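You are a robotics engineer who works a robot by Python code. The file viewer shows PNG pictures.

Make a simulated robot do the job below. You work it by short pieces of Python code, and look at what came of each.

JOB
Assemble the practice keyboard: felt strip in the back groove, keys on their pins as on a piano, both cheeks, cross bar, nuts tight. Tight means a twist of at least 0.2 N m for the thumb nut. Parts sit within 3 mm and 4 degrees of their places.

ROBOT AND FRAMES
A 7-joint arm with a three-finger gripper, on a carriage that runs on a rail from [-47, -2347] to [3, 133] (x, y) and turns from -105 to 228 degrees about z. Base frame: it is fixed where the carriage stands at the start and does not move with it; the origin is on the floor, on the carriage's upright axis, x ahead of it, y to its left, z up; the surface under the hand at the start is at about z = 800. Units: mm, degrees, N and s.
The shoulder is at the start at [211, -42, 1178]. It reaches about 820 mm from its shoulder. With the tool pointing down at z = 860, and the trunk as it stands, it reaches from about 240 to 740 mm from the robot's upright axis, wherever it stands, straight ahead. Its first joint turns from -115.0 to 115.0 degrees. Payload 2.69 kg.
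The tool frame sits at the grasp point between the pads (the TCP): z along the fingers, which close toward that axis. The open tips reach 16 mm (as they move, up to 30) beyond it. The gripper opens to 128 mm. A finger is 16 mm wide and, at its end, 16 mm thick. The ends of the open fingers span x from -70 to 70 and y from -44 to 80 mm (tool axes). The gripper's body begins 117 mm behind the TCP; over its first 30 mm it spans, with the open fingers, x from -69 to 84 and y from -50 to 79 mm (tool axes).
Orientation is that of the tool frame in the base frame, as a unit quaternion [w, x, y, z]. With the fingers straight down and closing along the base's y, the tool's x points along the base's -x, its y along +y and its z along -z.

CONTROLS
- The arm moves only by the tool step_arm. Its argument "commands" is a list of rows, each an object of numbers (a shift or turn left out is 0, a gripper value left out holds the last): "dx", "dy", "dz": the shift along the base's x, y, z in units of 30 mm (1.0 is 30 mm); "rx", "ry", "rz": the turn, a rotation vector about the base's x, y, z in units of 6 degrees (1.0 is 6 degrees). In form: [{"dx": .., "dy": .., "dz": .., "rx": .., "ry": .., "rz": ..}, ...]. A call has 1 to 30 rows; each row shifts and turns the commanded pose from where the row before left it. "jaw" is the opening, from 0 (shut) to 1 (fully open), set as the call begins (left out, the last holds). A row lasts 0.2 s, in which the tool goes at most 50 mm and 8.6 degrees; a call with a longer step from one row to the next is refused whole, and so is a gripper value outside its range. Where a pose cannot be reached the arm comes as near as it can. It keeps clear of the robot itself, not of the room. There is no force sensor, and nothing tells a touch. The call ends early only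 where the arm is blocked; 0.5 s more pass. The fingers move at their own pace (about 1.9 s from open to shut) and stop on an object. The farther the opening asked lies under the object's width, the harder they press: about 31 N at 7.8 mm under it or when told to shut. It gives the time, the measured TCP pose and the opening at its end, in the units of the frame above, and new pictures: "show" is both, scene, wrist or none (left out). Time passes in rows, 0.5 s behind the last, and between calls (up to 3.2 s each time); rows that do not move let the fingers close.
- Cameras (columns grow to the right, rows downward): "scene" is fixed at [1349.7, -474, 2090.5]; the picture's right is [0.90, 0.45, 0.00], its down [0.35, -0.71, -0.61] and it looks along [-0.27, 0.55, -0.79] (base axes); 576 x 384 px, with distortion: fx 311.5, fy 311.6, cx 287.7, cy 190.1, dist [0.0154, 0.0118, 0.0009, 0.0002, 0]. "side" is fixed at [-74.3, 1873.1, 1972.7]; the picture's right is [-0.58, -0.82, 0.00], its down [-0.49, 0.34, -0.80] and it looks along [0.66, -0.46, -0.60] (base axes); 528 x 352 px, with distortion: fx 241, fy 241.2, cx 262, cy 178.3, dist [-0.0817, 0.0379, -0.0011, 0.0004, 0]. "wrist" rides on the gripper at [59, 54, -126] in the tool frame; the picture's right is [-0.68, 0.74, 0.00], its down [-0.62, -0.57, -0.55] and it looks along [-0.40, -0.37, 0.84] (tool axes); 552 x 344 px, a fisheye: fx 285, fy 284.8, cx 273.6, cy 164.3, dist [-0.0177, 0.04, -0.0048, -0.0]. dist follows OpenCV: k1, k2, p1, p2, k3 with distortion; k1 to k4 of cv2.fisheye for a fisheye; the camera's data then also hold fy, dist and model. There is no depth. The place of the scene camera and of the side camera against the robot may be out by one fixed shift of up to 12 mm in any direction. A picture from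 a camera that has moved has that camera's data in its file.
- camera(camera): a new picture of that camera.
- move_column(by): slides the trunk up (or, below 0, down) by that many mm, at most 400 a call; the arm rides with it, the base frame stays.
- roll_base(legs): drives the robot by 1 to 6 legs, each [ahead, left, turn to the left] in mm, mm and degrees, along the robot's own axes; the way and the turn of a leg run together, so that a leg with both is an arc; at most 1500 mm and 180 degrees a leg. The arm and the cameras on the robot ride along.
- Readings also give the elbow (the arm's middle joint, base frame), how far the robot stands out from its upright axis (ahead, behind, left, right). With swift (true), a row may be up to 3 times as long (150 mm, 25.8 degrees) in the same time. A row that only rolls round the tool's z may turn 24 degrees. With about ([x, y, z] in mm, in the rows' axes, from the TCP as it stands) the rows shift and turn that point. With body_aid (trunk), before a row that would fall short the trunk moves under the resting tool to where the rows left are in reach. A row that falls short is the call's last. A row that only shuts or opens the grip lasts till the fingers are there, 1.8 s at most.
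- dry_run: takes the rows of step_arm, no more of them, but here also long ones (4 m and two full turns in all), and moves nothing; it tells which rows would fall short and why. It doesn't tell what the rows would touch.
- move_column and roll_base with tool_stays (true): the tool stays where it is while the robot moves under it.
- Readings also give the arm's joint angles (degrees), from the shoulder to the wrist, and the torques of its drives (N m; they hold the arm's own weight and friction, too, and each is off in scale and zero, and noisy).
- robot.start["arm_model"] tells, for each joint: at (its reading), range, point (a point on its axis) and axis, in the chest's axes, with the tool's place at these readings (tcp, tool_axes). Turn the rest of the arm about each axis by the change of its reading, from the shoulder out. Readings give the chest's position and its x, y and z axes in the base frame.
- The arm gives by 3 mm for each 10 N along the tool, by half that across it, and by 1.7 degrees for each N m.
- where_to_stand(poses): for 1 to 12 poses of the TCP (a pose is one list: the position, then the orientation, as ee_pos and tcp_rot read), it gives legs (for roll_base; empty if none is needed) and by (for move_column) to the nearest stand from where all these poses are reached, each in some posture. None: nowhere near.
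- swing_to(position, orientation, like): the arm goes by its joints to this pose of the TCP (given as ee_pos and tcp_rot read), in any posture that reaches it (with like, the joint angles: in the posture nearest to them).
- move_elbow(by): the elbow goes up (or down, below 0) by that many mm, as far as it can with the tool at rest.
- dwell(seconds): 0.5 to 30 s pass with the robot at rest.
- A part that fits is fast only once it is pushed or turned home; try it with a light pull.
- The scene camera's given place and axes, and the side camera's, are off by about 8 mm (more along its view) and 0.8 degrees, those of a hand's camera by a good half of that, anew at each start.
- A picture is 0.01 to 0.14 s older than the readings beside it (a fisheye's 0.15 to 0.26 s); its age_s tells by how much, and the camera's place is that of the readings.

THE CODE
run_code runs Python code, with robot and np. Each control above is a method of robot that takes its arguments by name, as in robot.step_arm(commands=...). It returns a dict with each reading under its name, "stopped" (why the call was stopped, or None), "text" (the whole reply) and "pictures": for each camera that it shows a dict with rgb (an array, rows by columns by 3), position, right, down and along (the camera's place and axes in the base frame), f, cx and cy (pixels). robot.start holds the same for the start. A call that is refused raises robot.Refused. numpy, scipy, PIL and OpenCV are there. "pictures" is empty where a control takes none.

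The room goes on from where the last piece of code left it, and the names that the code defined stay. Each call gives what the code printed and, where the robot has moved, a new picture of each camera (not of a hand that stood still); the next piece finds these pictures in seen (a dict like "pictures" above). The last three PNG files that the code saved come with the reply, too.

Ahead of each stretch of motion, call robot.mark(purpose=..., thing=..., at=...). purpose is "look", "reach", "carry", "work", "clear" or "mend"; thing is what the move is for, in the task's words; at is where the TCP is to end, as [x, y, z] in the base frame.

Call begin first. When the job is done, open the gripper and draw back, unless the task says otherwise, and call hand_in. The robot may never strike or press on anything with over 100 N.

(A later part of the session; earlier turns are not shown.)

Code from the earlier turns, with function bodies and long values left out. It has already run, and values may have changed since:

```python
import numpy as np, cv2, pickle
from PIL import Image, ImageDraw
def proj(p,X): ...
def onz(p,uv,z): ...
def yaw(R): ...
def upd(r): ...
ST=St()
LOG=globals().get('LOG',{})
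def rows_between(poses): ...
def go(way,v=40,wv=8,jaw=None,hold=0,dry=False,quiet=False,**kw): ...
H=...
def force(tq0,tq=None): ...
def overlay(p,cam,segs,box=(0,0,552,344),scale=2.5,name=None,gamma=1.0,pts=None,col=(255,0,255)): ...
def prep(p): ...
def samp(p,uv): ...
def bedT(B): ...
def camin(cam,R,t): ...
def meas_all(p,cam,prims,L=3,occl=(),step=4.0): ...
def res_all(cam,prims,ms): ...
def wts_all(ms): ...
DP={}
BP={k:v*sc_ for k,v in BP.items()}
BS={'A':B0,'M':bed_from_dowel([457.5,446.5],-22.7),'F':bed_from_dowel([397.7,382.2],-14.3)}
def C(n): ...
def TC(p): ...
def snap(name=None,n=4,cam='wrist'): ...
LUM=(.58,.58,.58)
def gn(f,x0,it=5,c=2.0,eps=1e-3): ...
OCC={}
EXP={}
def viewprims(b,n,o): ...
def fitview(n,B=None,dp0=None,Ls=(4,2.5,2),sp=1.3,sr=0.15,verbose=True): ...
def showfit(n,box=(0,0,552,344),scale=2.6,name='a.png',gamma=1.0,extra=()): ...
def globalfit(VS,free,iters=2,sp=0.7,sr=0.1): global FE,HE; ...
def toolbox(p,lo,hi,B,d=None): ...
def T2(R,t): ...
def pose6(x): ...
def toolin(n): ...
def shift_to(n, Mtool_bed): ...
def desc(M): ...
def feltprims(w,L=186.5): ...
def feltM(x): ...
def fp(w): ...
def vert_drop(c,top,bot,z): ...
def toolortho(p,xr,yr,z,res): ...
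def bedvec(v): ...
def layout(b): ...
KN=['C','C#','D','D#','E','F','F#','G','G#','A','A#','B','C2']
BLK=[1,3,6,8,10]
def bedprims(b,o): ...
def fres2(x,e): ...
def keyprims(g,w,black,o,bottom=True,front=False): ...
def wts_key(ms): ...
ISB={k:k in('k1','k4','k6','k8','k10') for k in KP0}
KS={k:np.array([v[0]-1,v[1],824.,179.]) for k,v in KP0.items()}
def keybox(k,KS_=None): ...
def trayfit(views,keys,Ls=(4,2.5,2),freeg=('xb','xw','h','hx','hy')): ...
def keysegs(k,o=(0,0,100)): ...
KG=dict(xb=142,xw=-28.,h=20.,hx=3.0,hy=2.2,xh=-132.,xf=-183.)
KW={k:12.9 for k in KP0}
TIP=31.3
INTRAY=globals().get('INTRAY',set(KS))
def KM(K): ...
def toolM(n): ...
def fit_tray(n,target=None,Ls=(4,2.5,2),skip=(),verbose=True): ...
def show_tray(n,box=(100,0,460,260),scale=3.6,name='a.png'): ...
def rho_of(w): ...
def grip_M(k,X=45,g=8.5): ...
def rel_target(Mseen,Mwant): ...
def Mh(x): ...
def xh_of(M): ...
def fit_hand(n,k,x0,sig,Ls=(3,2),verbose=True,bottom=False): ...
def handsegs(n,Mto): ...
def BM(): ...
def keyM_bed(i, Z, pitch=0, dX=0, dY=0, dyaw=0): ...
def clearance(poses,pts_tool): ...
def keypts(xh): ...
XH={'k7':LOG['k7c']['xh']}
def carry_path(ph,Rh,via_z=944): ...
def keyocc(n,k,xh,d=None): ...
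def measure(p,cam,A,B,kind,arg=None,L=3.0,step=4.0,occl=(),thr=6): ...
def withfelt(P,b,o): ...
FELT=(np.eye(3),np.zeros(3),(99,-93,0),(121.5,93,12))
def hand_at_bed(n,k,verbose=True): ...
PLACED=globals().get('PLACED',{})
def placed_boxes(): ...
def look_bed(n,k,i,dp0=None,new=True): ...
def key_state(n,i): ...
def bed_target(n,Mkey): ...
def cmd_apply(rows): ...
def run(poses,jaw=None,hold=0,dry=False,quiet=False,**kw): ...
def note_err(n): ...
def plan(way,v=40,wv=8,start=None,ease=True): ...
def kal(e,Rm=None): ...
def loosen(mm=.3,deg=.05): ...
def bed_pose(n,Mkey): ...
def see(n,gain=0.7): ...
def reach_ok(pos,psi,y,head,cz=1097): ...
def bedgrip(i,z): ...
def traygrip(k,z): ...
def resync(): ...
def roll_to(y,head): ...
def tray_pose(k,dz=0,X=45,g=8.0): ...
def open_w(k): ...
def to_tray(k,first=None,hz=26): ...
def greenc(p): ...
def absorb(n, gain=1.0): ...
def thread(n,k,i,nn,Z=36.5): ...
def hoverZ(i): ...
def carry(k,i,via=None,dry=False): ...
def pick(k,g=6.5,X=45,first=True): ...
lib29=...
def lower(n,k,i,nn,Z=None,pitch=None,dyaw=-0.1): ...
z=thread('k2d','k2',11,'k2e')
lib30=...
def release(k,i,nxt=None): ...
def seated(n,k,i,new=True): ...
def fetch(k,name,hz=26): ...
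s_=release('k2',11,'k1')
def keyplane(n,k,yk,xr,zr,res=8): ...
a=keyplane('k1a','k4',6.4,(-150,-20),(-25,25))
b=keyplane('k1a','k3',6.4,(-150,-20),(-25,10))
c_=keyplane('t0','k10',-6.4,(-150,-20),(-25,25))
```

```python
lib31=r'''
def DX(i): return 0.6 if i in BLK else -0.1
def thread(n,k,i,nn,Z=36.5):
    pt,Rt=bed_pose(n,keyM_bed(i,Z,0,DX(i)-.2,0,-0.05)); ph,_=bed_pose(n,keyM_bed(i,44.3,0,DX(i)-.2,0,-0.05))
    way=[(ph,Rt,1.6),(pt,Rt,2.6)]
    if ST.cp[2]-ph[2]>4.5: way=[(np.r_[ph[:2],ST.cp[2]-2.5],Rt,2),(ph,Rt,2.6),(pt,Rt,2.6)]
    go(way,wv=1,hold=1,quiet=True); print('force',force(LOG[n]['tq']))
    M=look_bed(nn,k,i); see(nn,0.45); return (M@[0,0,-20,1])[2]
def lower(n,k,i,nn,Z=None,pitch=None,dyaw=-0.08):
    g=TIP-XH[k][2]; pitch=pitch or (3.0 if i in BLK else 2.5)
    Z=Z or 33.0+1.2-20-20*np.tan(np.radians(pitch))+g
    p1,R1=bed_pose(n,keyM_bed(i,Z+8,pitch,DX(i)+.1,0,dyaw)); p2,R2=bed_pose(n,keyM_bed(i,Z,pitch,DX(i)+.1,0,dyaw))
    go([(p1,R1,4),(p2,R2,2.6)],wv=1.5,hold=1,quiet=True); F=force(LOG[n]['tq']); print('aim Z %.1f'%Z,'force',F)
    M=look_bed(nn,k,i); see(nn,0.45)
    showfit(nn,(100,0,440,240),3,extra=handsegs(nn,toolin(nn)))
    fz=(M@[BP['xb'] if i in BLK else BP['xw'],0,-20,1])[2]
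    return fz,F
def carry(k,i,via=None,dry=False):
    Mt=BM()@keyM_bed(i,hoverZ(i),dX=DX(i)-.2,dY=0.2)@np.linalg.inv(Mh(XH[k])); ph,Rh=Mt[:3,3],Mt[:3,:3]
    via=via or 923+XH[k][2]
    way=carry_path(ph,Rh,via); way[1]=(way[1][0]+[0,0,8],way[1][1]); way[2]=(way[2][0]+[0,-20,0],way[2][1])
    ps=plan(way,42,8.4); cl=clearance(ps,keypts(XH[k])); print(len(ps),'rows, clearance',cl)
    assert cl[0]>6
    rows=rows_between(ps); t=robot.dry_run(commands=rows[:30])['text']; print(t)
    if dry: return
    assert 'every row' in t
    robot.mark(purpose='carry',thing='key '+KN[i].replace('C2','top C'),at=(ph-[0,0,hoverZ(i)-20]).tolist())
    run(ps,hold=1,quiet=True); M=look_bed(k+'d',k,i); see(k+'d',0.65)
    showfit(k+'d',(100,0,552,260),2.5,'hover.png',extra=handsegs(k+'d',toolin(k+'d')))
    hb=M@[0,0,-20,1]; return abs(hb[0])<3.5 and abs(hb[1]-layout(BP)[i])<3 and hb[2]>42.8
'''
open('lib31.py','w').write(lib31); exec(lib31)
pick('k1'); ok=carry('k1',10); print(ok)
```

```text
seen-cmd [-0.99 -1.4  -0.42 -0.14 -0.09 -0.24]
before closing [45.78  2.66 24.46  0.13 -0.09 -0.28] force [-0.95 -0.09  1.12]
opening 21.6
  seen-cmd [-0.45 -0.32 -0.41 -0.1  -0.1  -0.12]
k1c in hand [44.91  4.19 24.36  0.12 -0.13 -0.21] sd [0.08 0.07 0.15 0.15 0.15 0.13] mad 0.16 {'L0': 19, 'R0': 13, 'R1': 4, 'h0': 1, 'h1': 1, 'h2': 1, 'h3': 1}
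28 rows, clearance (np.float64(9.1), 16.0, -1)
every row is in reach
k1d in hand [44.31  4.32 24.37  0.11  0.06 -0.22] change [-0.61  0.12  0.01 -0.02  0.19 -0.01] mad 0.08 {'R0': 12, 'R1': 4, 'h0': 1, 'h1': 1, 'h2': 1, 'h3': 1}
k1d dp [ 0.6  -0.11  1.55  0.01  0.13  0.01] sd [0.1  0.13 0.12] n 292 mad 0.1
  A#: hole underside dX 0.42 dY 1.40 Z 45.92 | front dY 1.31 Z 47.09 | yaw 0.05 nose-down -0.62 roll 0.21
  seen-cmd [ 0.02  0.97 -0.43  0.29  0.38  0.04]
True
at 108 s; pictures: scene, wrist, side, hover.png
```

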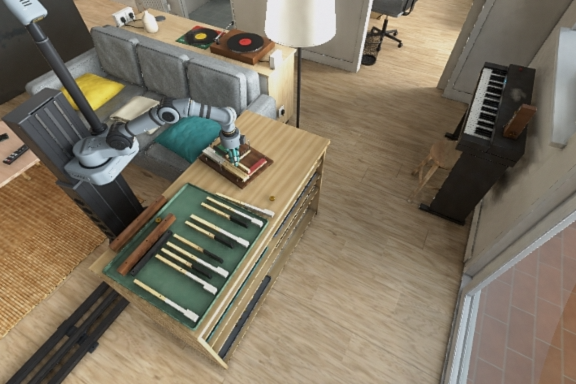

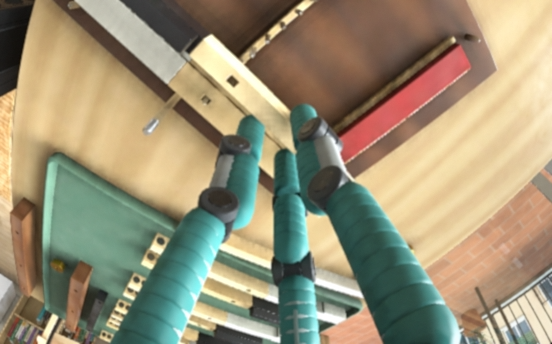

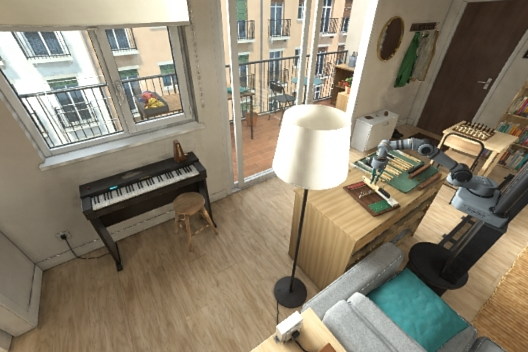

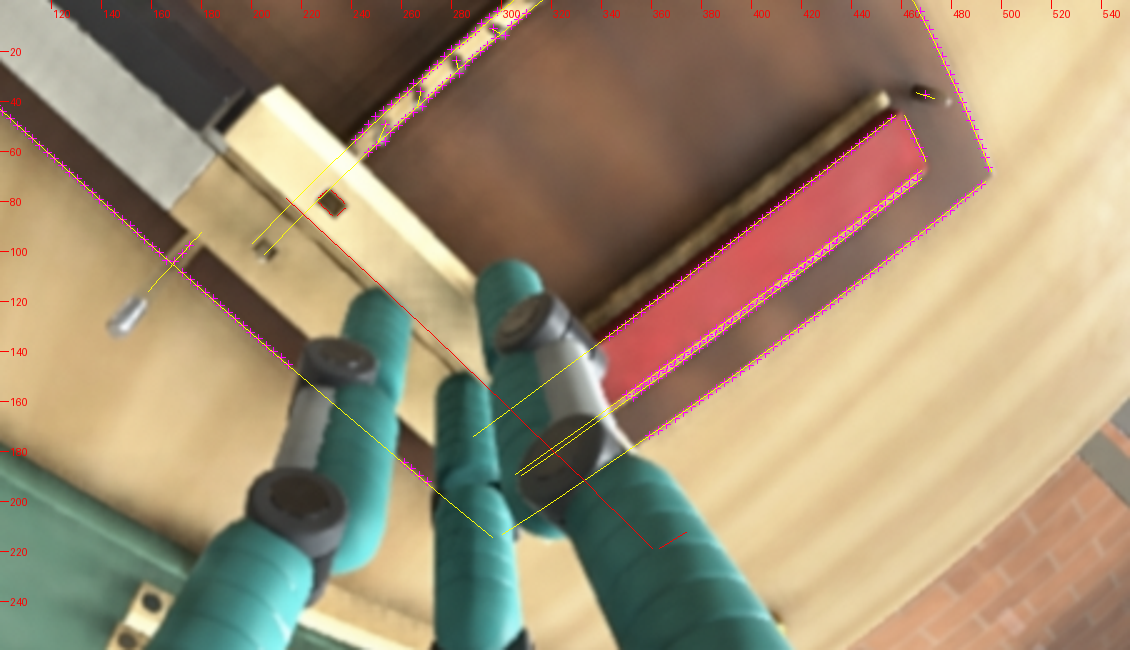

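```python
lib32=r'''
def insert(k,i,nxt=None,name=None,n='d'):
    z=thread(k+n,k,i,k+'e')
    assert z<38.9,'balance pin not entered'
    fz,F=lower(k+'e',k,i,k+'f')
    assert fz<(17.6 if i in BLK else 16.5) and F[2]>-3.5,'front pin not entered?'
    s_=release(k,i,nxt)
    assert abs(s_[2])<2.2 and abs(s_[4])<1.2,'not seated'
    if nxt and name: fetch(nxt,name)
'''
open('lib32.py','w').write(lib32); exec(lib32)
insert('k1',10,'k11','A')
```

```text
force [ 1.86  0.11 -0.72]
k1e in hand [44.33  4.27 24.36  0.12 -0.05 -0.22] change [-0.59  0.08 -0.01 -0.01  0.08 -0.  ] mad 0.07 {'R0': 14, 'R1': 4, 'h0': 1, 'h1': 1, 'h2': 1, 'h3': 1}
k1e dp [ 0.83  0.45  2.01  0.03  0.17 -0.13] sd [0.09 0.12 0.11] n 299 mad 0.19
  A#: hole underside dX 1.24 dY -0.16 Z 37.69 | front dY -0.07 Z 37.38 | yaw -0.05 nose-down 0.17 roll -0.12
  seen-cmd [ 0.76 -0.19  1.23 -0.12 -0.03  0.01]
aim Z 20.1 force [-0.54  0.02 -0.88]
k1f in hand [44.42  4.26 24.35  0.13 -0.26 -0.21] change [-0.5   0.07 -0.01  0.01 -0.13  0.01] mad 0.08 {'R0': 14, 'R1': 4, 'h0': 1, 'h1': 1, 'h2': 1, 'h3': 1}
k1f dp [ 0.12 -0.45  1.04 -0.04  0.1   0.02] sd [0.07 0.09 0.11] n 312 mad 0.2
  A#: hole underside dX 1.16 dY -0.08 Z 19.75 | front dY -0.21 Z 13.83 | yaw 0.07 nose-down 3.14 roll -0.16
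  seen-cmd [ 0.57  0.05 -0.38 -0.13  0.1   0.15]
opening 32.0
  seated A# [ 0.99 -0.01  0.68 -0.1  -0.6  -0.02] {'h0': 1, 'h1': 1, 'h2': 1, 'h3': 1, 'Lb': 27}
25 every row is in reach
k11a dp [-0.18  0.25  1.67  0.05 -0.07 -0.25] sdz 0.12 mad 0.08 480 ['k10', 'k11', 'k8', 'k12', 'k9'] moved [0.28 0.02 0.   0.05] {'L0': 25, 'L1': 3, 'Lw': 10, 'Lb': 25, 'R0': 25, 'R1': 10, 'Rw': 16, 'wb': 4, 'h0': 1, 'h1': 1, 'h2': 1, 'h3': 1}
  seen-cmd [ 0.92 -1.97 -0.81  0.19  0.66 -0.35]
at 117 s; pictures: scene, wrist, side, a.png, seat.png, tray.png
```

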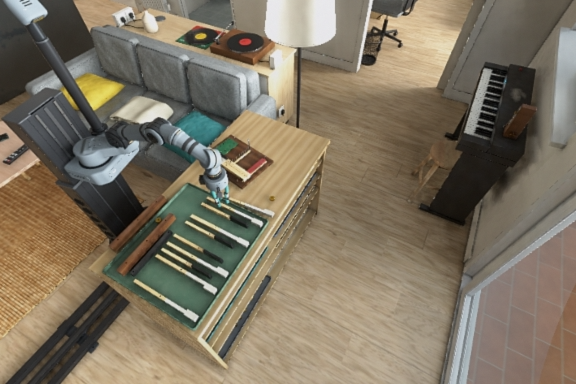

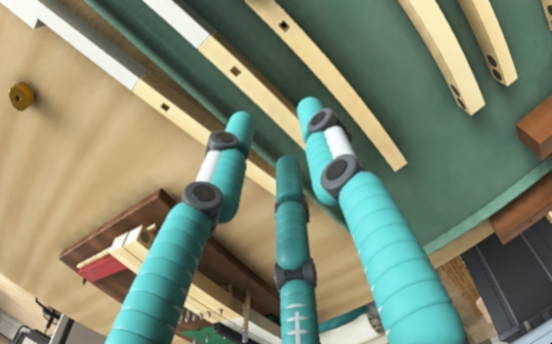

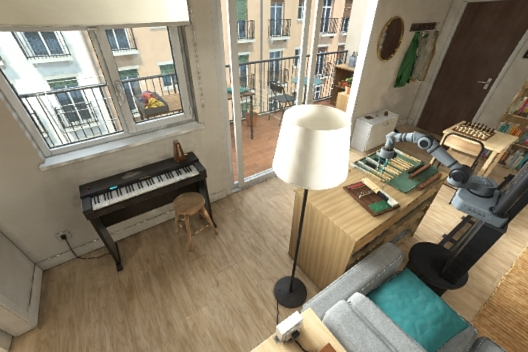

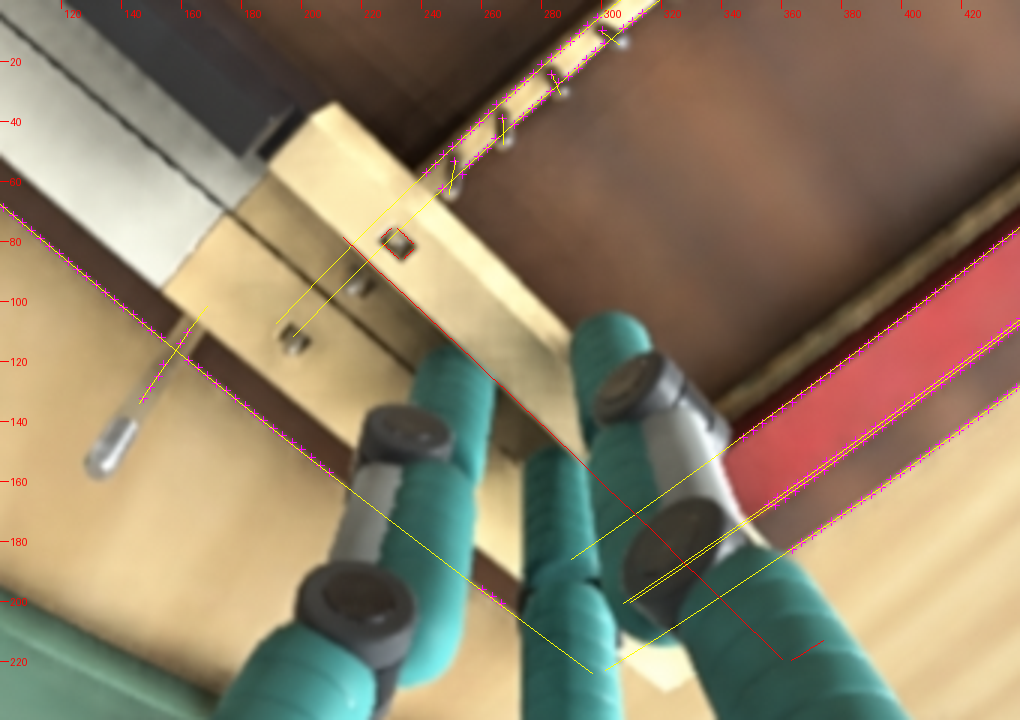

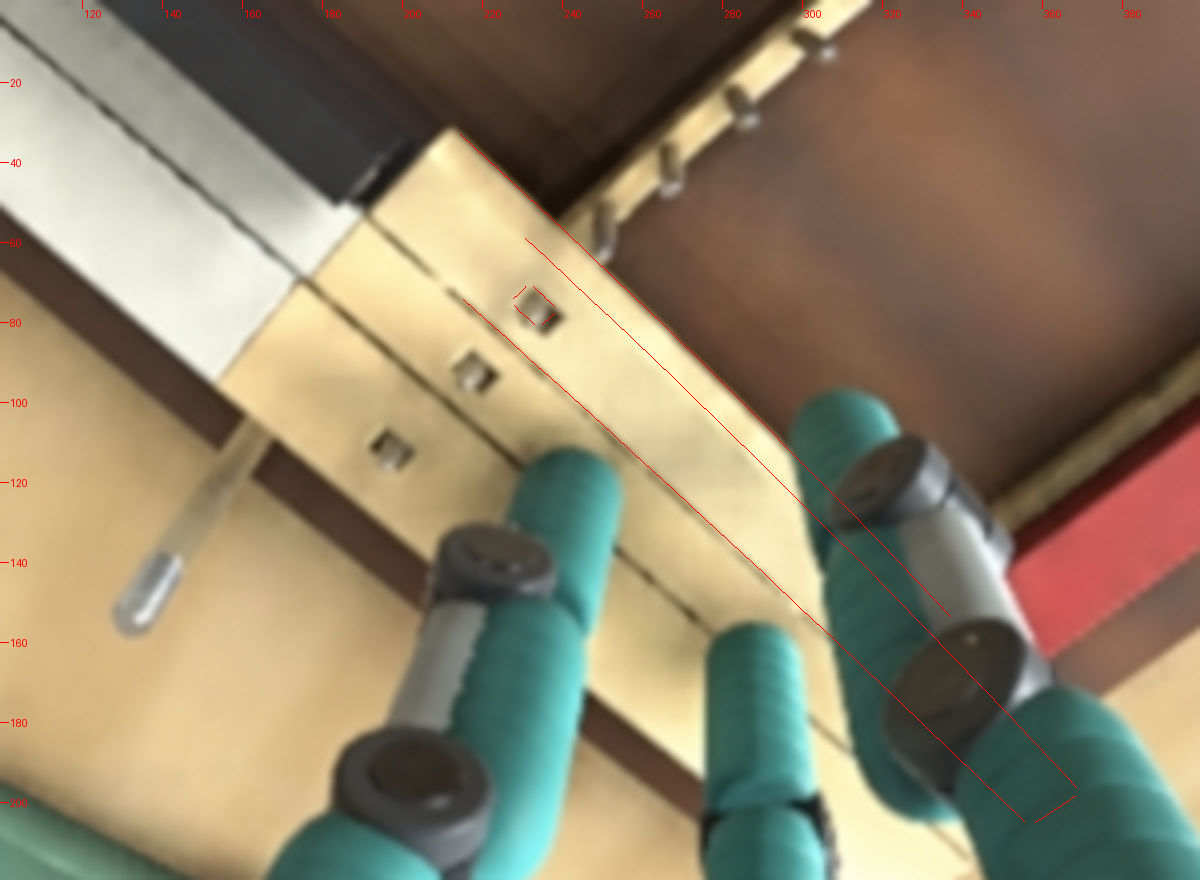

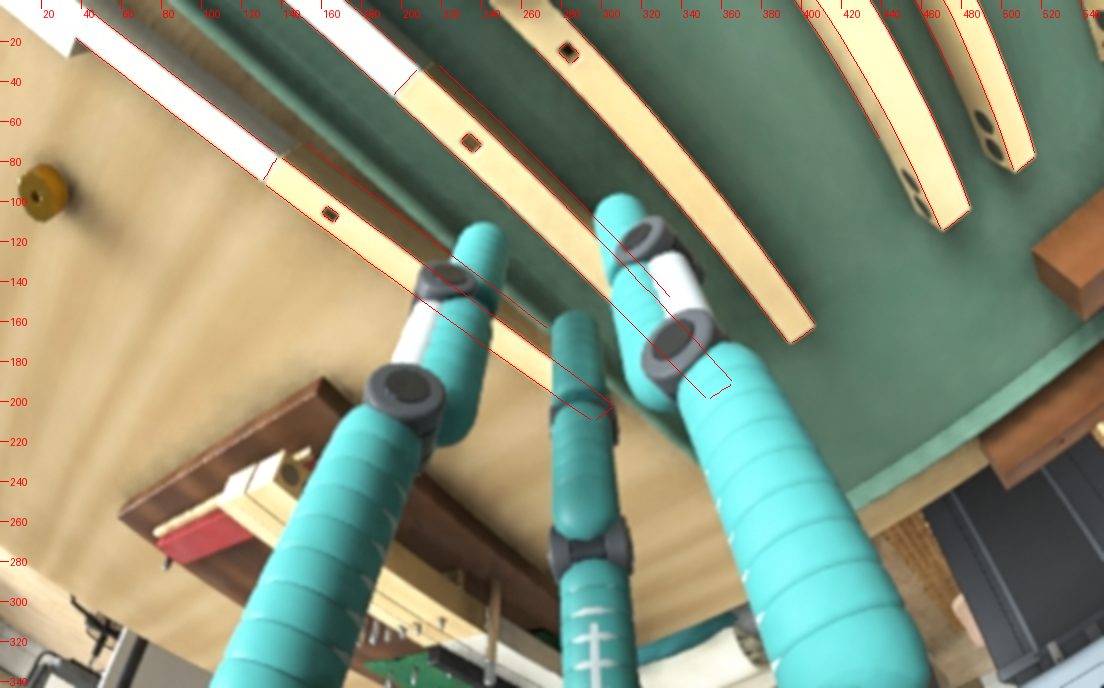

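```python
def head_edges(n,k):
    cam=camin(C(n),*bedT(KS[k])); ys=np.arange(-25,25,.1); X,Y=np.meshgrid(np.arange(-172,-145,1.),ys)
    uv=proj(cam,np.stack([X,Y,0*X],-1)); 
    if uv[...,1].min()<0 or uv[...,0].min()<0 or uv[...,0].max()>551: print(n,k,'partly outside')
    pr=samp(prep(LOG[n]),uv).mean(1).mean(1); g=np.gradient(pr)*10
    print(n,k,'cam y %.0f'%cam['position'][1],[(float(round(ys[i],1)),int(g[i])) for i in range(1,len(g)-1) if abs(g[i])>abs(g[i-1]) and abs(g[i])>=abs(g[i+1]) and abs(g[i])>8])
head_edges('t0','k11'); head_edges('t0','k12'); head_edges('t0','k9')
for k in ('k10','k11','k12'): KW[k]=12.95
DP['s0']=np.zeros(6); DP['s1']=np.zeros(6)
for n,k,uv in (('s0','k0',H['k0']['s0']),('s0','k3',H['k3']['s0']),('s1','k5',H['k5']['s1'])):
    sv=KS[k].copy(); KS[k][:2]=onz(C(n),uv,KS[k][2])[:2]; 
    if k=='k0' or k=='k3' or k=='k5': head_edges(n,k)
    KS[k]=sv
```

```text
t0 k11 cam y -126 [(-18.6, 22), (-14.9, 17), (-10.2, 24), (13.5, -59)]
t0 k12 cam y -74 [(-20.1, 14), (-16.9, 16), (6.4, -31)]
t0 k9 cam y -248 [(-21.7, 9), (-11.7, 11), (12.7, -31)]
s0 k0 cam y -135 [(-18.9, 22), (-13.4, 19), (10.2, -38)]
s0 k3 cam y -8 [(-7.1, 47), (16.9, -47)]
s1 k5 cam y -67 [(-19.0, 39), (6.6, -44)]
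at 117 s; pictures: none, as the robot has not moved
```

```python
fit_tray('k11a','k11')
pick('k11'); ok=carry('k11',9); print(ok)
```

```text
k11a dp [-0.16  0.31  1.57  0.02 -0.04 -0.23] sdz 0.12 mad 0.05 477 ['k10', 'k11', 'k8', 'k12', 'k9'] moved [ 0.01  0.04  0.   -0.01] {'L0': 25, 'L1': 3, 'Lw': 10, 'Lb': 25, 'R0': 25, 'R1': 10, 'Rw': 16, 'wb': 3, 'h0': 1, 'h1': 1, 'h2': 1, 'h3': 1}
  seen-cmd [ 0.7   0.2   0.54 -0.06 -0.09 -0.28]
before closing [44.17  4.38 25.41  0.06 -0.09 -0.26] force [ 0.02 -0.24 -0.16]
opening 21.5
  seen-cmd [-0.01  0.07 -0.91 -0.03 -0.06  0.19]
k11c in hand [44.66  4.37 24.41 -0.06 -0.16 -0.09] sd [0.07 0.06 0.15 0.15 0.15 0.07] mad 0.12 {'L0': 28, 'Lw': 11, 'R0': 22, 'R1': 4, 'Rw': 17, 'wb': 4, 'h0': 1, 'h1': 1, 'h2': 1, 'h3': 1}
27 rows, clearance (np.float64(12.4), 17.25, -1)
every row is in reach
k11d in hand [44.17  4.3  24.36 -0.04 -1.   -0.05] change [-0.49 -0.07 -0.05  0.01 -0.84  0.04] mad 0.18 {'R0': 22, 'R1': 2, 'Rw': 18, 'h0': 1, 'h1': 1, 'h2': 1, 'h3': 1}
k11d dp [ 2.55  0.48  2.44 -0.    0.05 -0.51] sd [0.11 0.14 0.12] n 283 mad 0.19
  A: hole underside dX -0.45 dY 1.05 Z 49.89 | front dY 1.82 Z 47.93 | yaw -0.29 nose-down 0.73 roll -0.07
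  seen-cmd [-0.68  0.95 -0.24 -0.03  0.13 -0.25]
True
at 125 s; pictures: scene, wrist, side, hover.png
```

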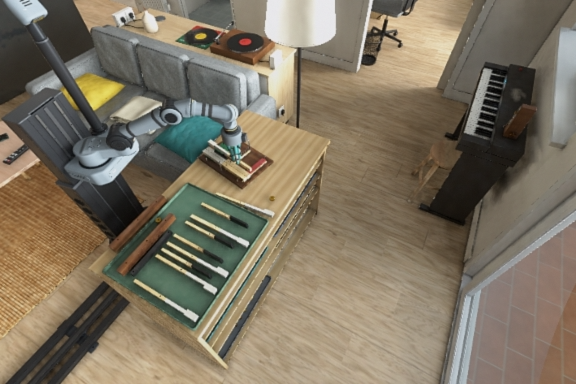

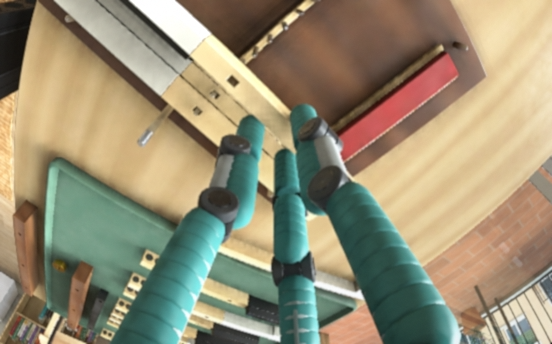

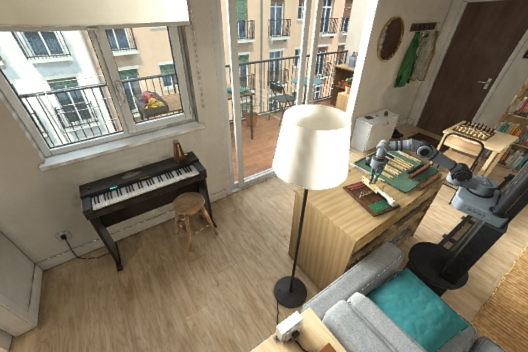

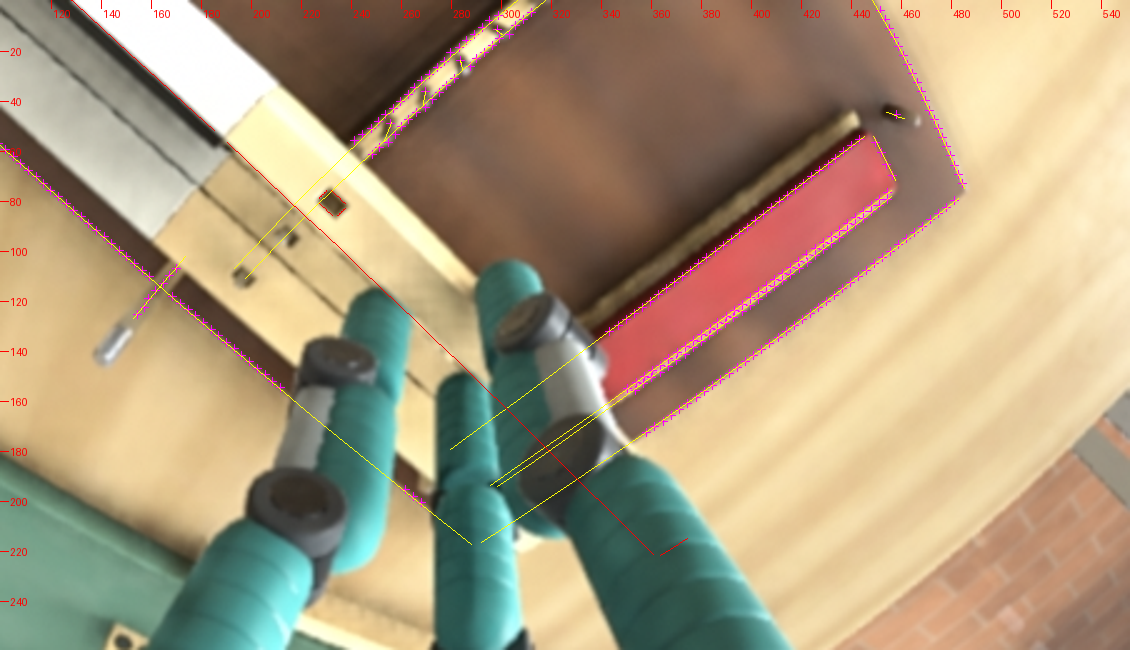

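```python
lib33=r'''
def hand_at_bed(n,k,verbose=True):
    x0=XH[k].copy(); x0[0]-=0.35
    p=prep(LOG[n]); c=TC(p); x=x0.copy(); sig=np.array([.25,.3,.25,.3,.35,.08])
    for L in (3,2):
        M=Mh(x); cam=camin(c,M[:3,:3],M[:3,3]); pr=keyprims(KG,KW[k],ISB[k],cam['position'],False)
        pr={a:v for a,v in pr.items() if a[0]!='L' and a not in('wb','Rw')}
        pr['Lb']=((-25,KW[k]/2,-19.7),(30,KW[k]/2,-19.7),'edge',((0,0,1),LUM))
        ms=meas_all(p,cam,pr,L); w=wts_key(ms)
        def f(x): M=Mh(x); return res_all(camin(c,M[:3,:3],M[:3,3]),pr,ms)*w/0.6,(x-x0)/sig
        x,Cv=gn(f,x,4,c=1.5)
    p['hms']=ms; p['hpr']=pr; p['xh']=x
    if verbose: print(n,'in hand change',x-XH[k],'mad %.2f'%np.median(np.abs(f(x)[0]*.6)))
    return x
'''
open('lib33.py','w').write(lib33); exec(lib33)
for n,k in (('k2d','k2'),('k1d','k1')): hand_at_bed(n,k)
look_bed('k11d','k11',9,DP['k11d'],new=False)
insert('k11',9,'k4','G#')
```

```text
k2d in hand change [-0.61  0.11  0.01  0.02 -0.03  0.  ] mad 0.07
k1d in hand change [-0.57  0.09  0.02  0.04  0.07 -0.01] mad 0.09
k11d in hand change [-0.47 -0.12 -0.06 -0.   -0.11  0.02] mad 0.14
k11d dp [ 2.54  0.48  2.44  0.    0.05 -0.5 ] sd [0.11 0.14 0.12] n 283 mad 0.19
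  A: hole underside dX -0.73 dY 1.00 Z 49.91 | front dY 1.70 Z 49.91 | yaw -0.26 nose-down -0.00 roll -0.05
force [-0.02 -0.03 -0.29]
k11e in hand change [-0.48  0.06  0.02  0.05  0.07 -0.01] mad 0.08
k11e dp [-0.22 -0.01  0.94 -0.01  0.2  -0.12] sd [0.08 0.11 0.11] n 295 mad 0.18
  A: hole underside dX -0.45 dY 0.38 Z 35.65 | front dY -0.18 Z 36.36 | yaw 0.20 nose-down -0.26 roll -0.16
  seen-cmd [ 0.09  0.46 -0.82 -0.09  0.1   0.23]
aim Z 20.2 force [ 0.03  0.07 -0.78]
k11f in hand change [-0.51  0.05  0.01  0.06 -0.01  0.  ] mad 0.08
k11f dp [ 0.96  1.35 -0.   -0.02  0.21  0.12] sd [0.06 0.1  0.1 ] n 298 mad 0.2
  A: hole underside dX -0.56 dY 0.30 Z 20.58 | front dY -0.57 Z 14.49 | yaw 0.32 nose-down 2.25 roll 0.17
  seen-cmd [-0.22  0.53  0.09  0.25  0.29  0.42]
opening 31.3
  seated A [ 0.72 -0.06 -0.38 -0.1   0.13  0.01] {'wb': 4, 'h0': 1, 'h1': 1, 'h2': 1, 'h3': 1, 'Lb': 39}
25 every row is in reach
k4a dp [-0.63 -0.88  0.33  0.14  0.   -0.04] sdz 0.10 mad 0.03 485 ['k4', 'k5', 'k0', 'k3', 'k8', 'k6'] moved [0.16 0.08 0.   0.02] {'L0': 18, 'L1': 2, 'Lb': 25, 'R0': 17, 'R1': 10, 'h0': 1, 'h1': 1, 'h2': 1, 'h3': 1}
  seen-cmd [-0.52 -0.68 -0.37  0.26  0.34  0.06]
at 134 s; pictures: scene, wrist, side, a.png, seat.png, tray.png
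```

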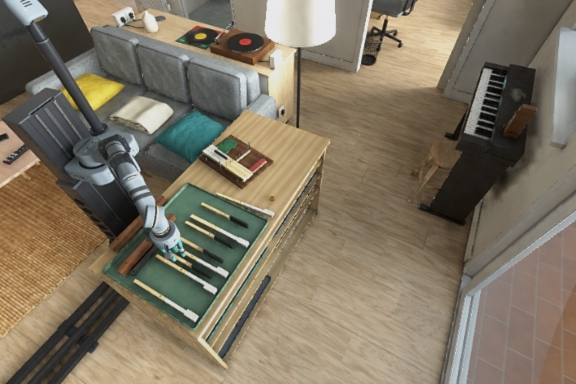

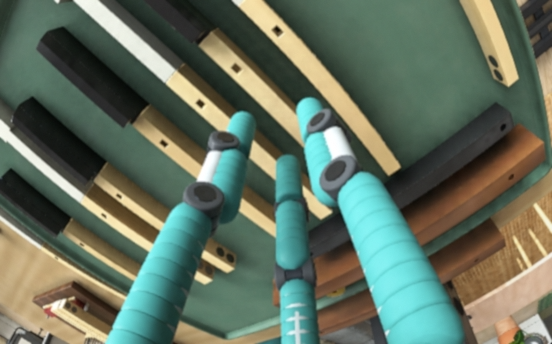

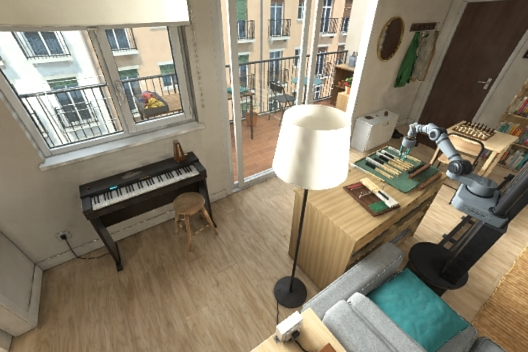

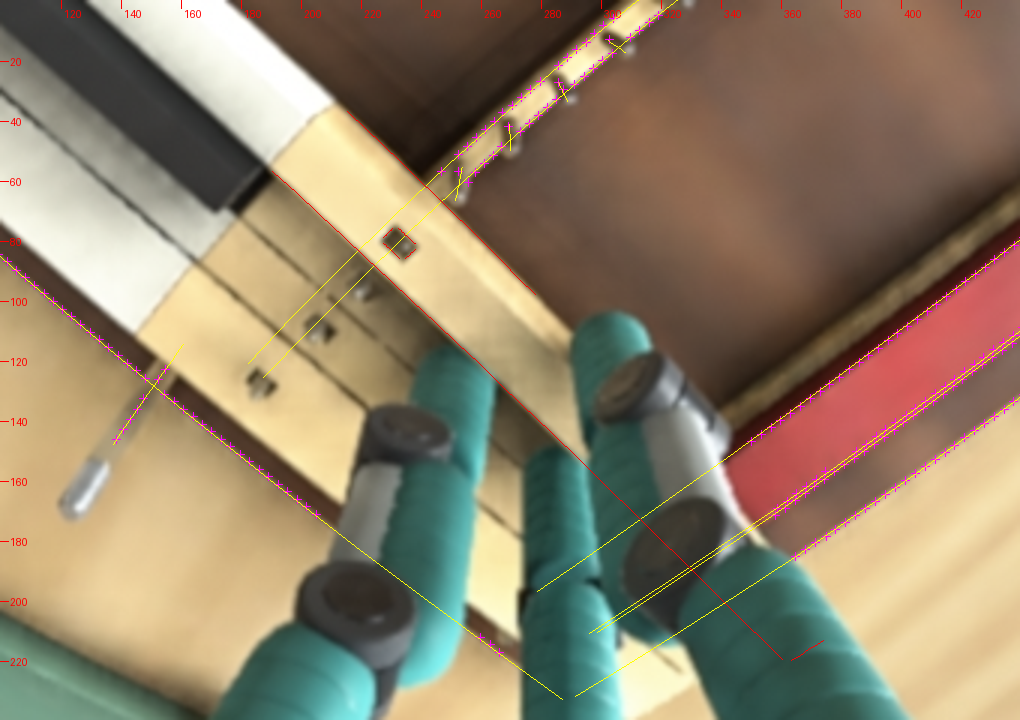

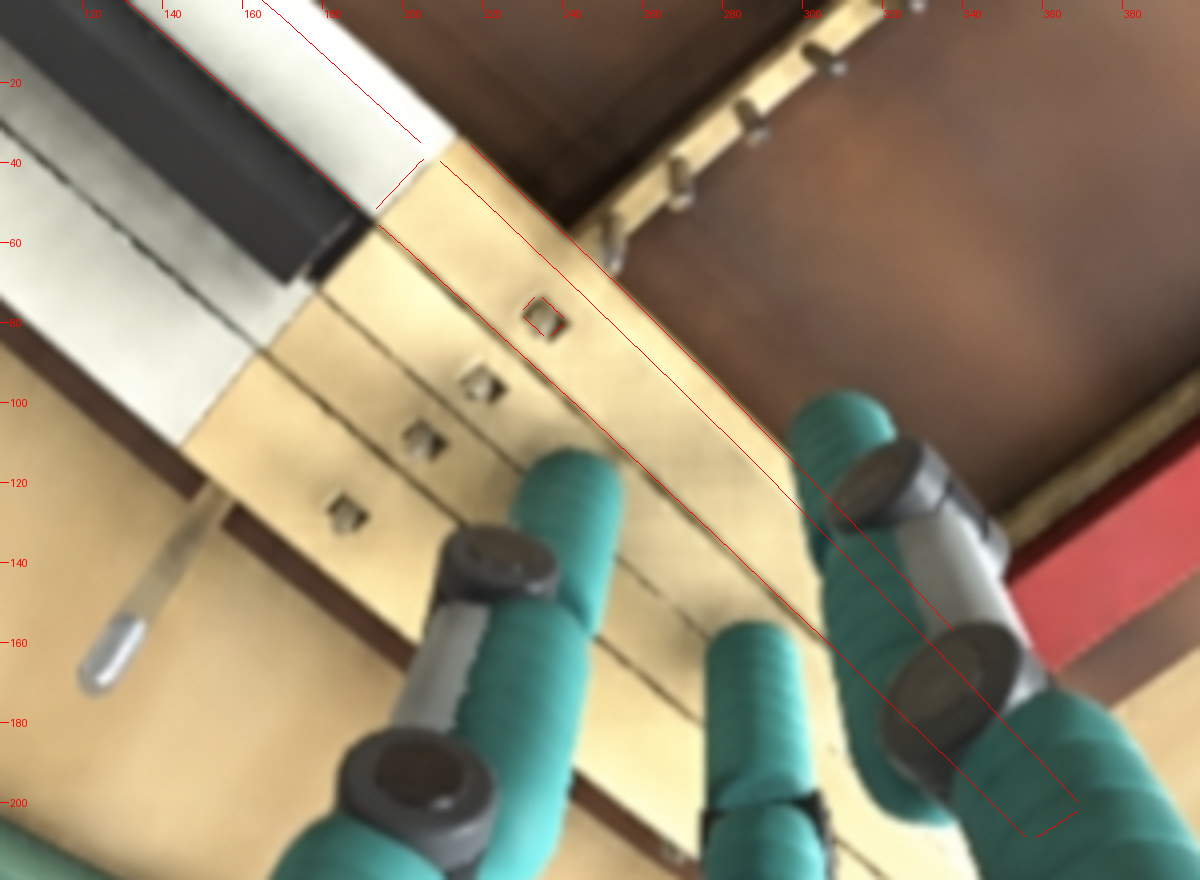

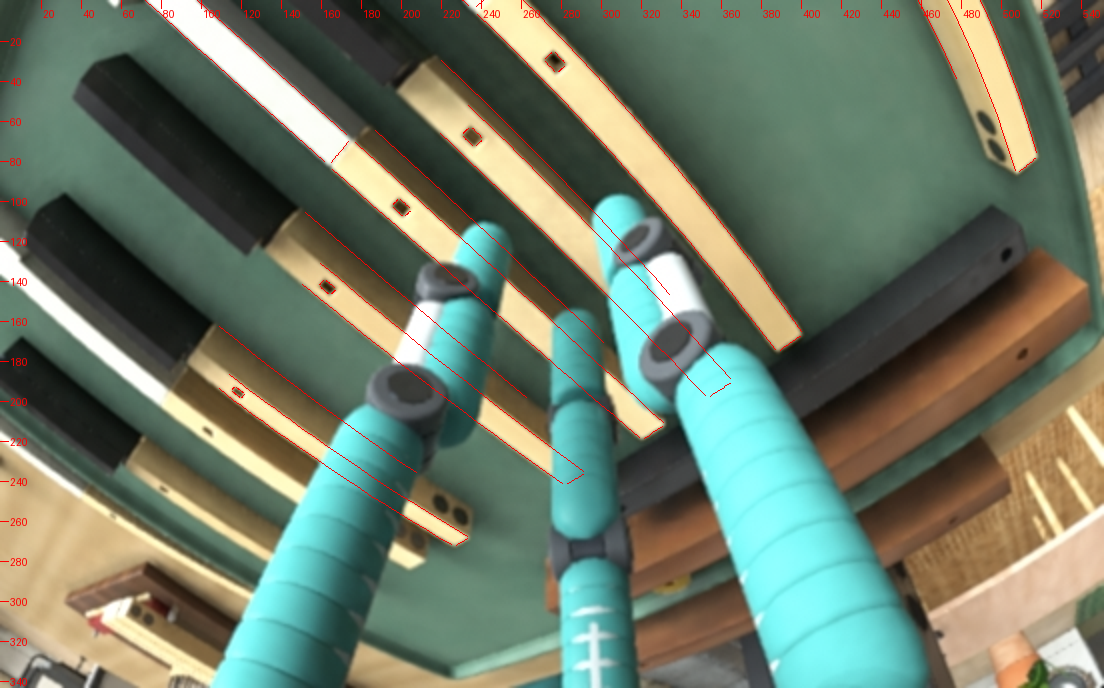

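```python
pick('k4'); ok=carry('k4',8); print(ok)
```

```text
seen-cmd [-1.27 -0.32  1.14 -0.27  0.04  0.13]
before closing [46.15  4.02 25.94  0.27  0.03  0.16] force [0.16 0.03 0.09]
opening 21.6
  seen-cmd [-1.4  -0.06 -0.32 -0.12 -0.03 -0.  ]
k4c in hand [47.12  4.3  25.13  0.22  0.   -0.11] sd [0.08 0.07 0.15 0.15 0.15 0.12] mad 0.08 {'L0': 20, 'R0': 14, 'R1': 5, 'h0': 1, 'h1': 1, 'h2': 1, 'h3': 1}
28 rows, clearance (np.float64(11.1), 17.0, -1)
every row is in reach
k4d in hand change [-0.57  0.11  0.04  0.06  0.07 -0.01] mad 0.12
k4d dp [ 0.59  0.12 -0.47 -0.13  0.24  0.06] sd [0.1  0.14 0.1 ] n 274 mad 0.1
  G#: hole underside dX 1.31 dY 1.65 Z 45.49 | front dY 1.99 Z 45.96 | yaw -0.18 nose-down -0.25 roll 0.20
  seen-cmd [ 0.68  0.86 -0.64  0.29  0.12 -0.19]
True
at 143 s; pictures: scene, wrist, side, hover.png
```

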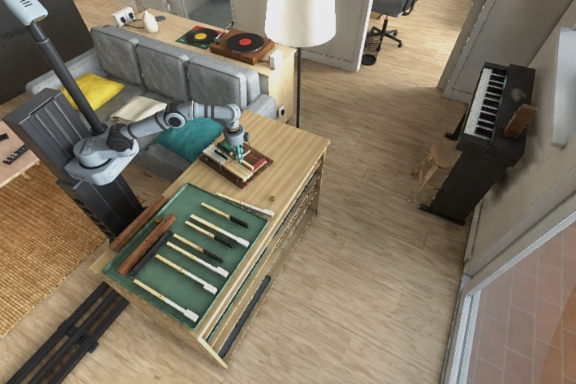

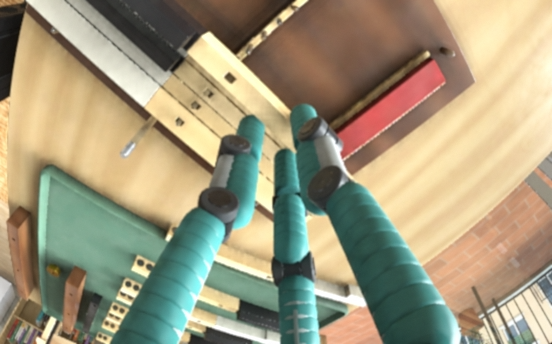

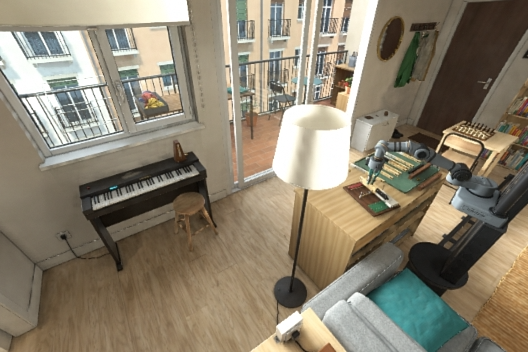

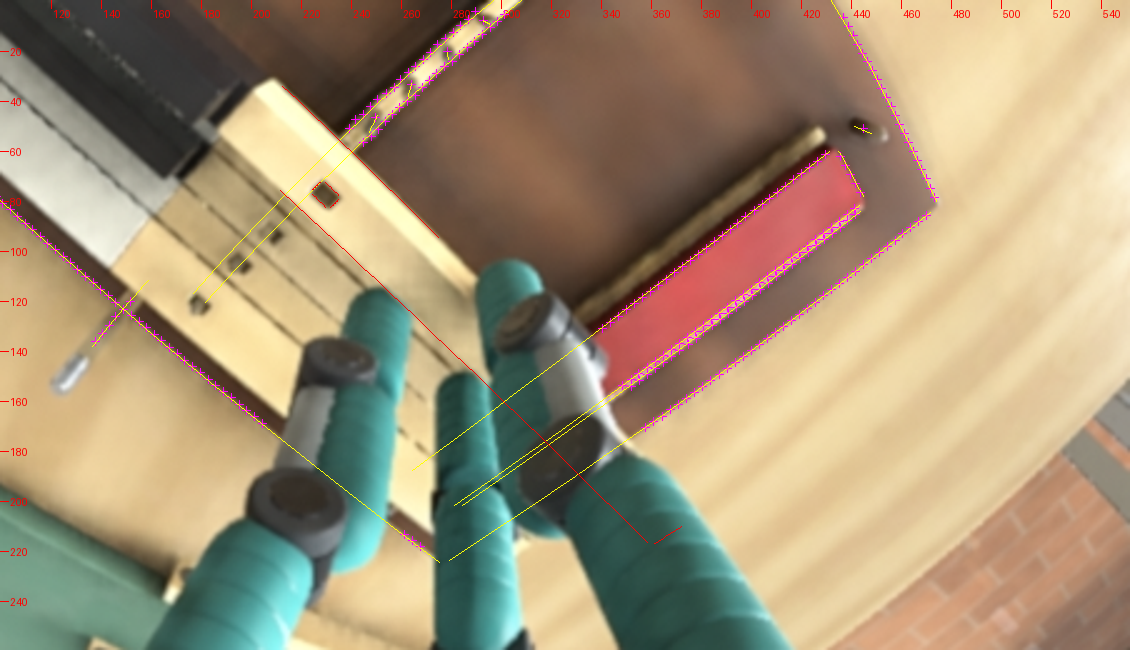

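```python
insert('k4',8,'k0')
print({k:KS[k].round(1).tolist() for k in INTRAY})
```

```text
force [ 0.3   0.52 -1.93]
k4e in hand change [-0.59  0.08  0.01  0.04  0.07 -0.01] mad 0.07
k4e dp [ 0.91  0.81  0.93 -0.13  0.16  0.02] sd [0.09 0.12 0.1 ] n 280 mad 0.2
  G#: hole underside dX 0.45 dY 0.45 Z 37.28 | front dY -0.17 Z 36.98 | yaw 0.33 nose-down 0.16 roll -0.16
  seen-cmd [ 0.14  0.92  0.9  -0.21 -0.12  0.38]
aim Z 19.3 force [-0.79 -2.19  0.84]
k4f in hand change [-0.53  0.1   0.01  0.04 -0.04  0.01] mad 0.06
k4f dp [ 0.78  1.89  0.96 -0.2   0.23  0.07] sd [0.07 0.1  0.09] n 282 mad 0.2
  G#: hole underside dX 0.86 dY 0.21 Z 19.12 | front dY 0.62 Z 13.53 | yaw -0.22 nose-down 2.96 roll 0.06
  seen-cmd [ 0.3  -0.02 -0.33  0.09  0.13 -0.12]
opening 31.3
  seated G# [ 0.69  0.01  0.24 -0.09 -0.68 -0.03] {'h0': 1, 'h1': 1, 'h2': 1, 'h3': 1, 'Lb': 27}
{'k10': [708.3, 114.4, 827.0, 178.8], 'k5': [703.0, -130.8, 827.0, 178.9], 'k0': [699.1, -328.0, 827.0, 178.8], 'k3': [701.6, -200.8, 827.0, 178.9], 'k8': [705.9, -5.6, 827.0, 178.8], 'k6': [704.1, -85.7, 827.0, 178.9], 'k12': [728.9, 213.4, 818.8, 182.9], 'k9': [706.7, 34.3, 827.0, 178.8]}
at 147 s; pictures: scene, wrist, side, a.png, seat.png
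```

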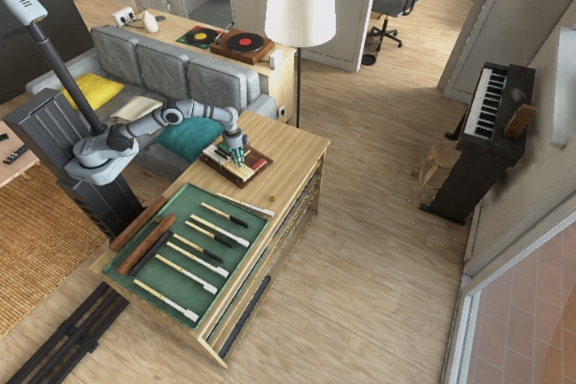

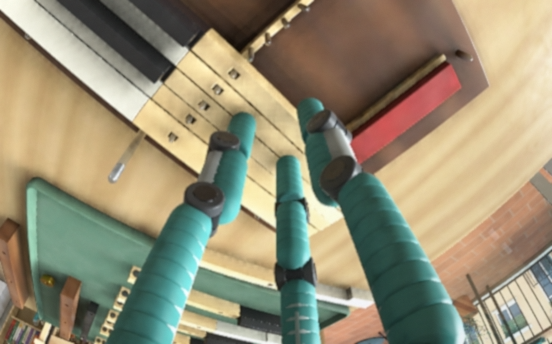

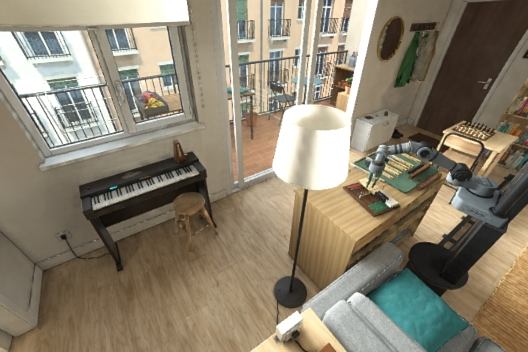

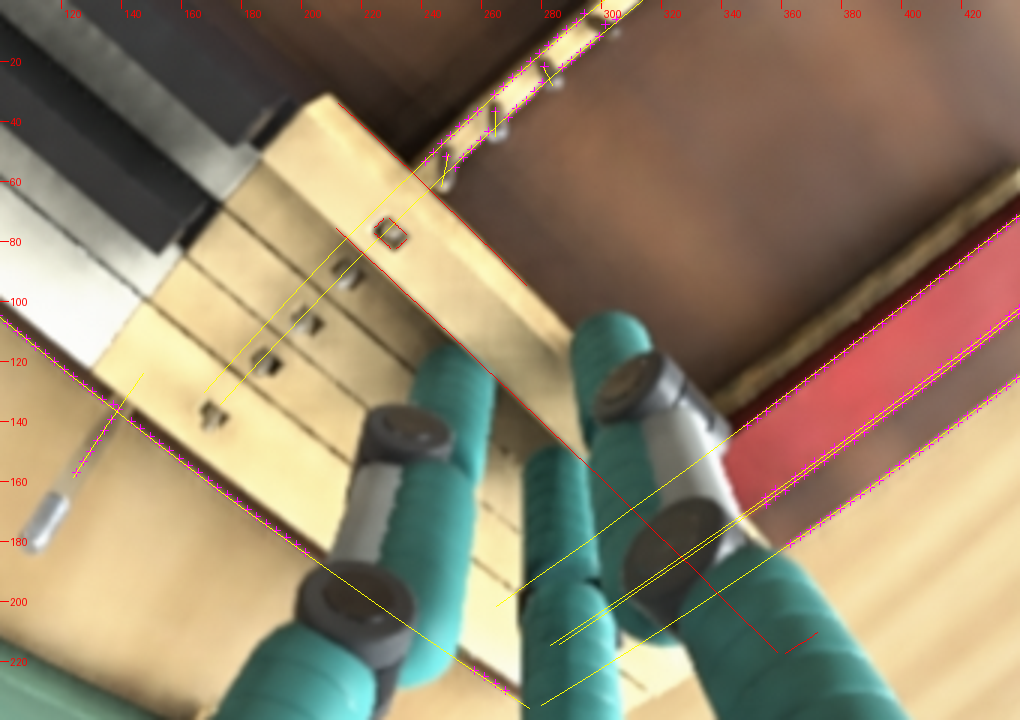

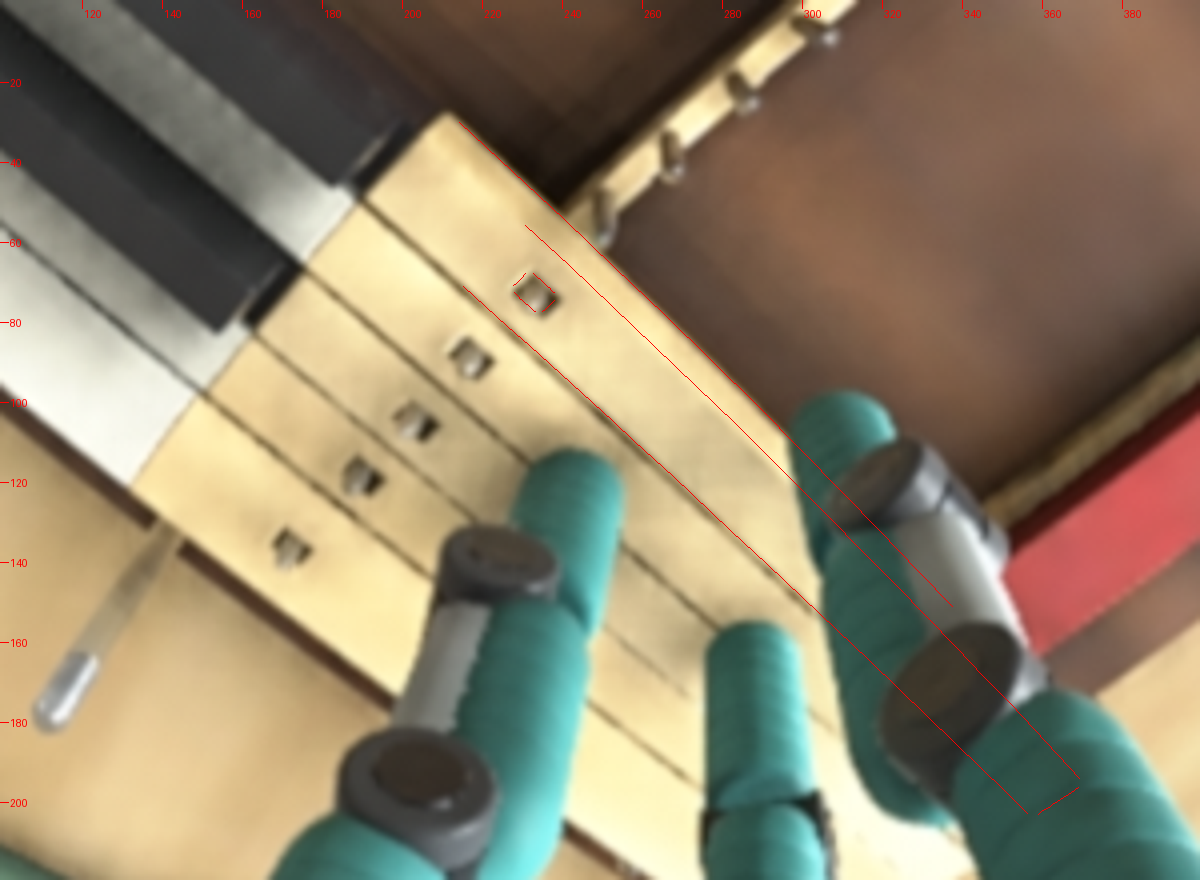

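```python
ph,Rh=tray_pose('k0',0,45,6.5); print(ph,yaw(Rh),ST.r['robot x, y, heading'])
for y in (18,-10,-40,-60):
    print(y,[reach_ok(ph+[0,0,dz],yaw(Rh),y,9.1) for dz in (0,30,60)])
for k,i in (('k0',7),('k6',6),('k5',5),('k3',4),('k8',3),('k9',2),('k10',1),('k12',0)):
    M=BM()@keyM_bed(i,46)@np.linalg.inv(Mh([46,4.3,25,0,0,0])); pt,Rt=tray_pose(k,0,45,6.5)
    print(k,M[:3,3].round(),[(y,h,reach_ok(np.r_[M[:2,3],946],yaw(M[:3,:3]),y,h),reach_ok(pt+[0,0,34],yaw(Rt),y,h)) for y,h in ((85,9.1),(130,29))])
```

```text
[ 654.21 -322.34  851.77] 358.8316055773621 [-0.8, 18.0, 9.1]
18 ['q4 15 q7 119 e 6.6', 'q4 15 q7 117 e 8.6', 'q4 15 q7 115 e 11.9']
-10 ['q4 24 q7 120 e 0.0', 'q4 20 q7 118 e 0.0', 'q4 15 q7 116 e 2.3']
-40 ['q4 34 q7 123 e 0.0', 'q4 33 q7 121 e 0.0', 'q4 30 q7 119 e 0.0']
-60 ['q4 38 q7 125 e 0.0', 'q4 37 q7 123 e 0.0', 'q4 35 q7 121 e 0.0']
k0 [605. 425. 905.] [(85, 9.1, 'q4 50 q7 12 e 0.0', 'q4 15 q7 114 e 34.5'), (130, 29, 'q4 59 q7 5 e 0.0', 'q4 15 q7 113 e 66.1')]
k6 [608. 438. 905.] [(85, 9.1, 'q4 44 q7 12 e 0.0', 'q4 52 q7 132 e 0.0'), (130, 29, 'q4 55 q7 6 e 0.0', 'q4 37 q7 124 e 0.0')]
k5 [611. 451. 905.] [(85, 9.1, 'q4 36 q7 11 e 0.0', 'q4 46 q7 128 e 0.0'), (130, 29, 'q4 51 q7 7 e 0.0', 'q4 28 q7 121 e 0.0')]
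k3 [614. 465. 905.] [(85, 9.1, 'q4 20 q7 8 e 0.0', 'q4 33 q7 121 e 0.0'), (130, 29, 'q4 47 q7 7 e 0.0', 'q4 15 q7 117 e 15.0')]
k8 [617. 478. 905.] [(85, 9.1, 'q4 15 q7 8 e 6.6', 'q4 59 q7 140 e 0.0'), (130, 29, 'q4 41 q7 7 e 0.0', 'q4 46 q7 132 e 0.0')]
k9 [620. 493. 905.] [(85, 9.1, 'q4 15 q7 9 e 14.6', 'q4 62 q7 144 e 0.0'), (130, 29, 'q4 33 q7 7 e 0.0', 'q4 50 q7 135 e 0.0')]
k10 [623. 507. 905.] [(85, 9.1, 'q4 15 q7 11 e 22.7', 'q4 63 q7 153 e 0.0'), (130, 29, 'q4 15 q7 4 e 0.3', 'q4 54 q7 143 e 0.0')]
k12 [626. 521. 905.] [(85, 9.1, 'q4 15 q7 13 e 30.0', 'q4 52 q7 157 e 0.0'), (130, 29, 'q4 15 q7 5 e 7.1', 'q4 47 q7 149 e 0.0')]
at 147 s; pictures: none, as the robot has not moved
```

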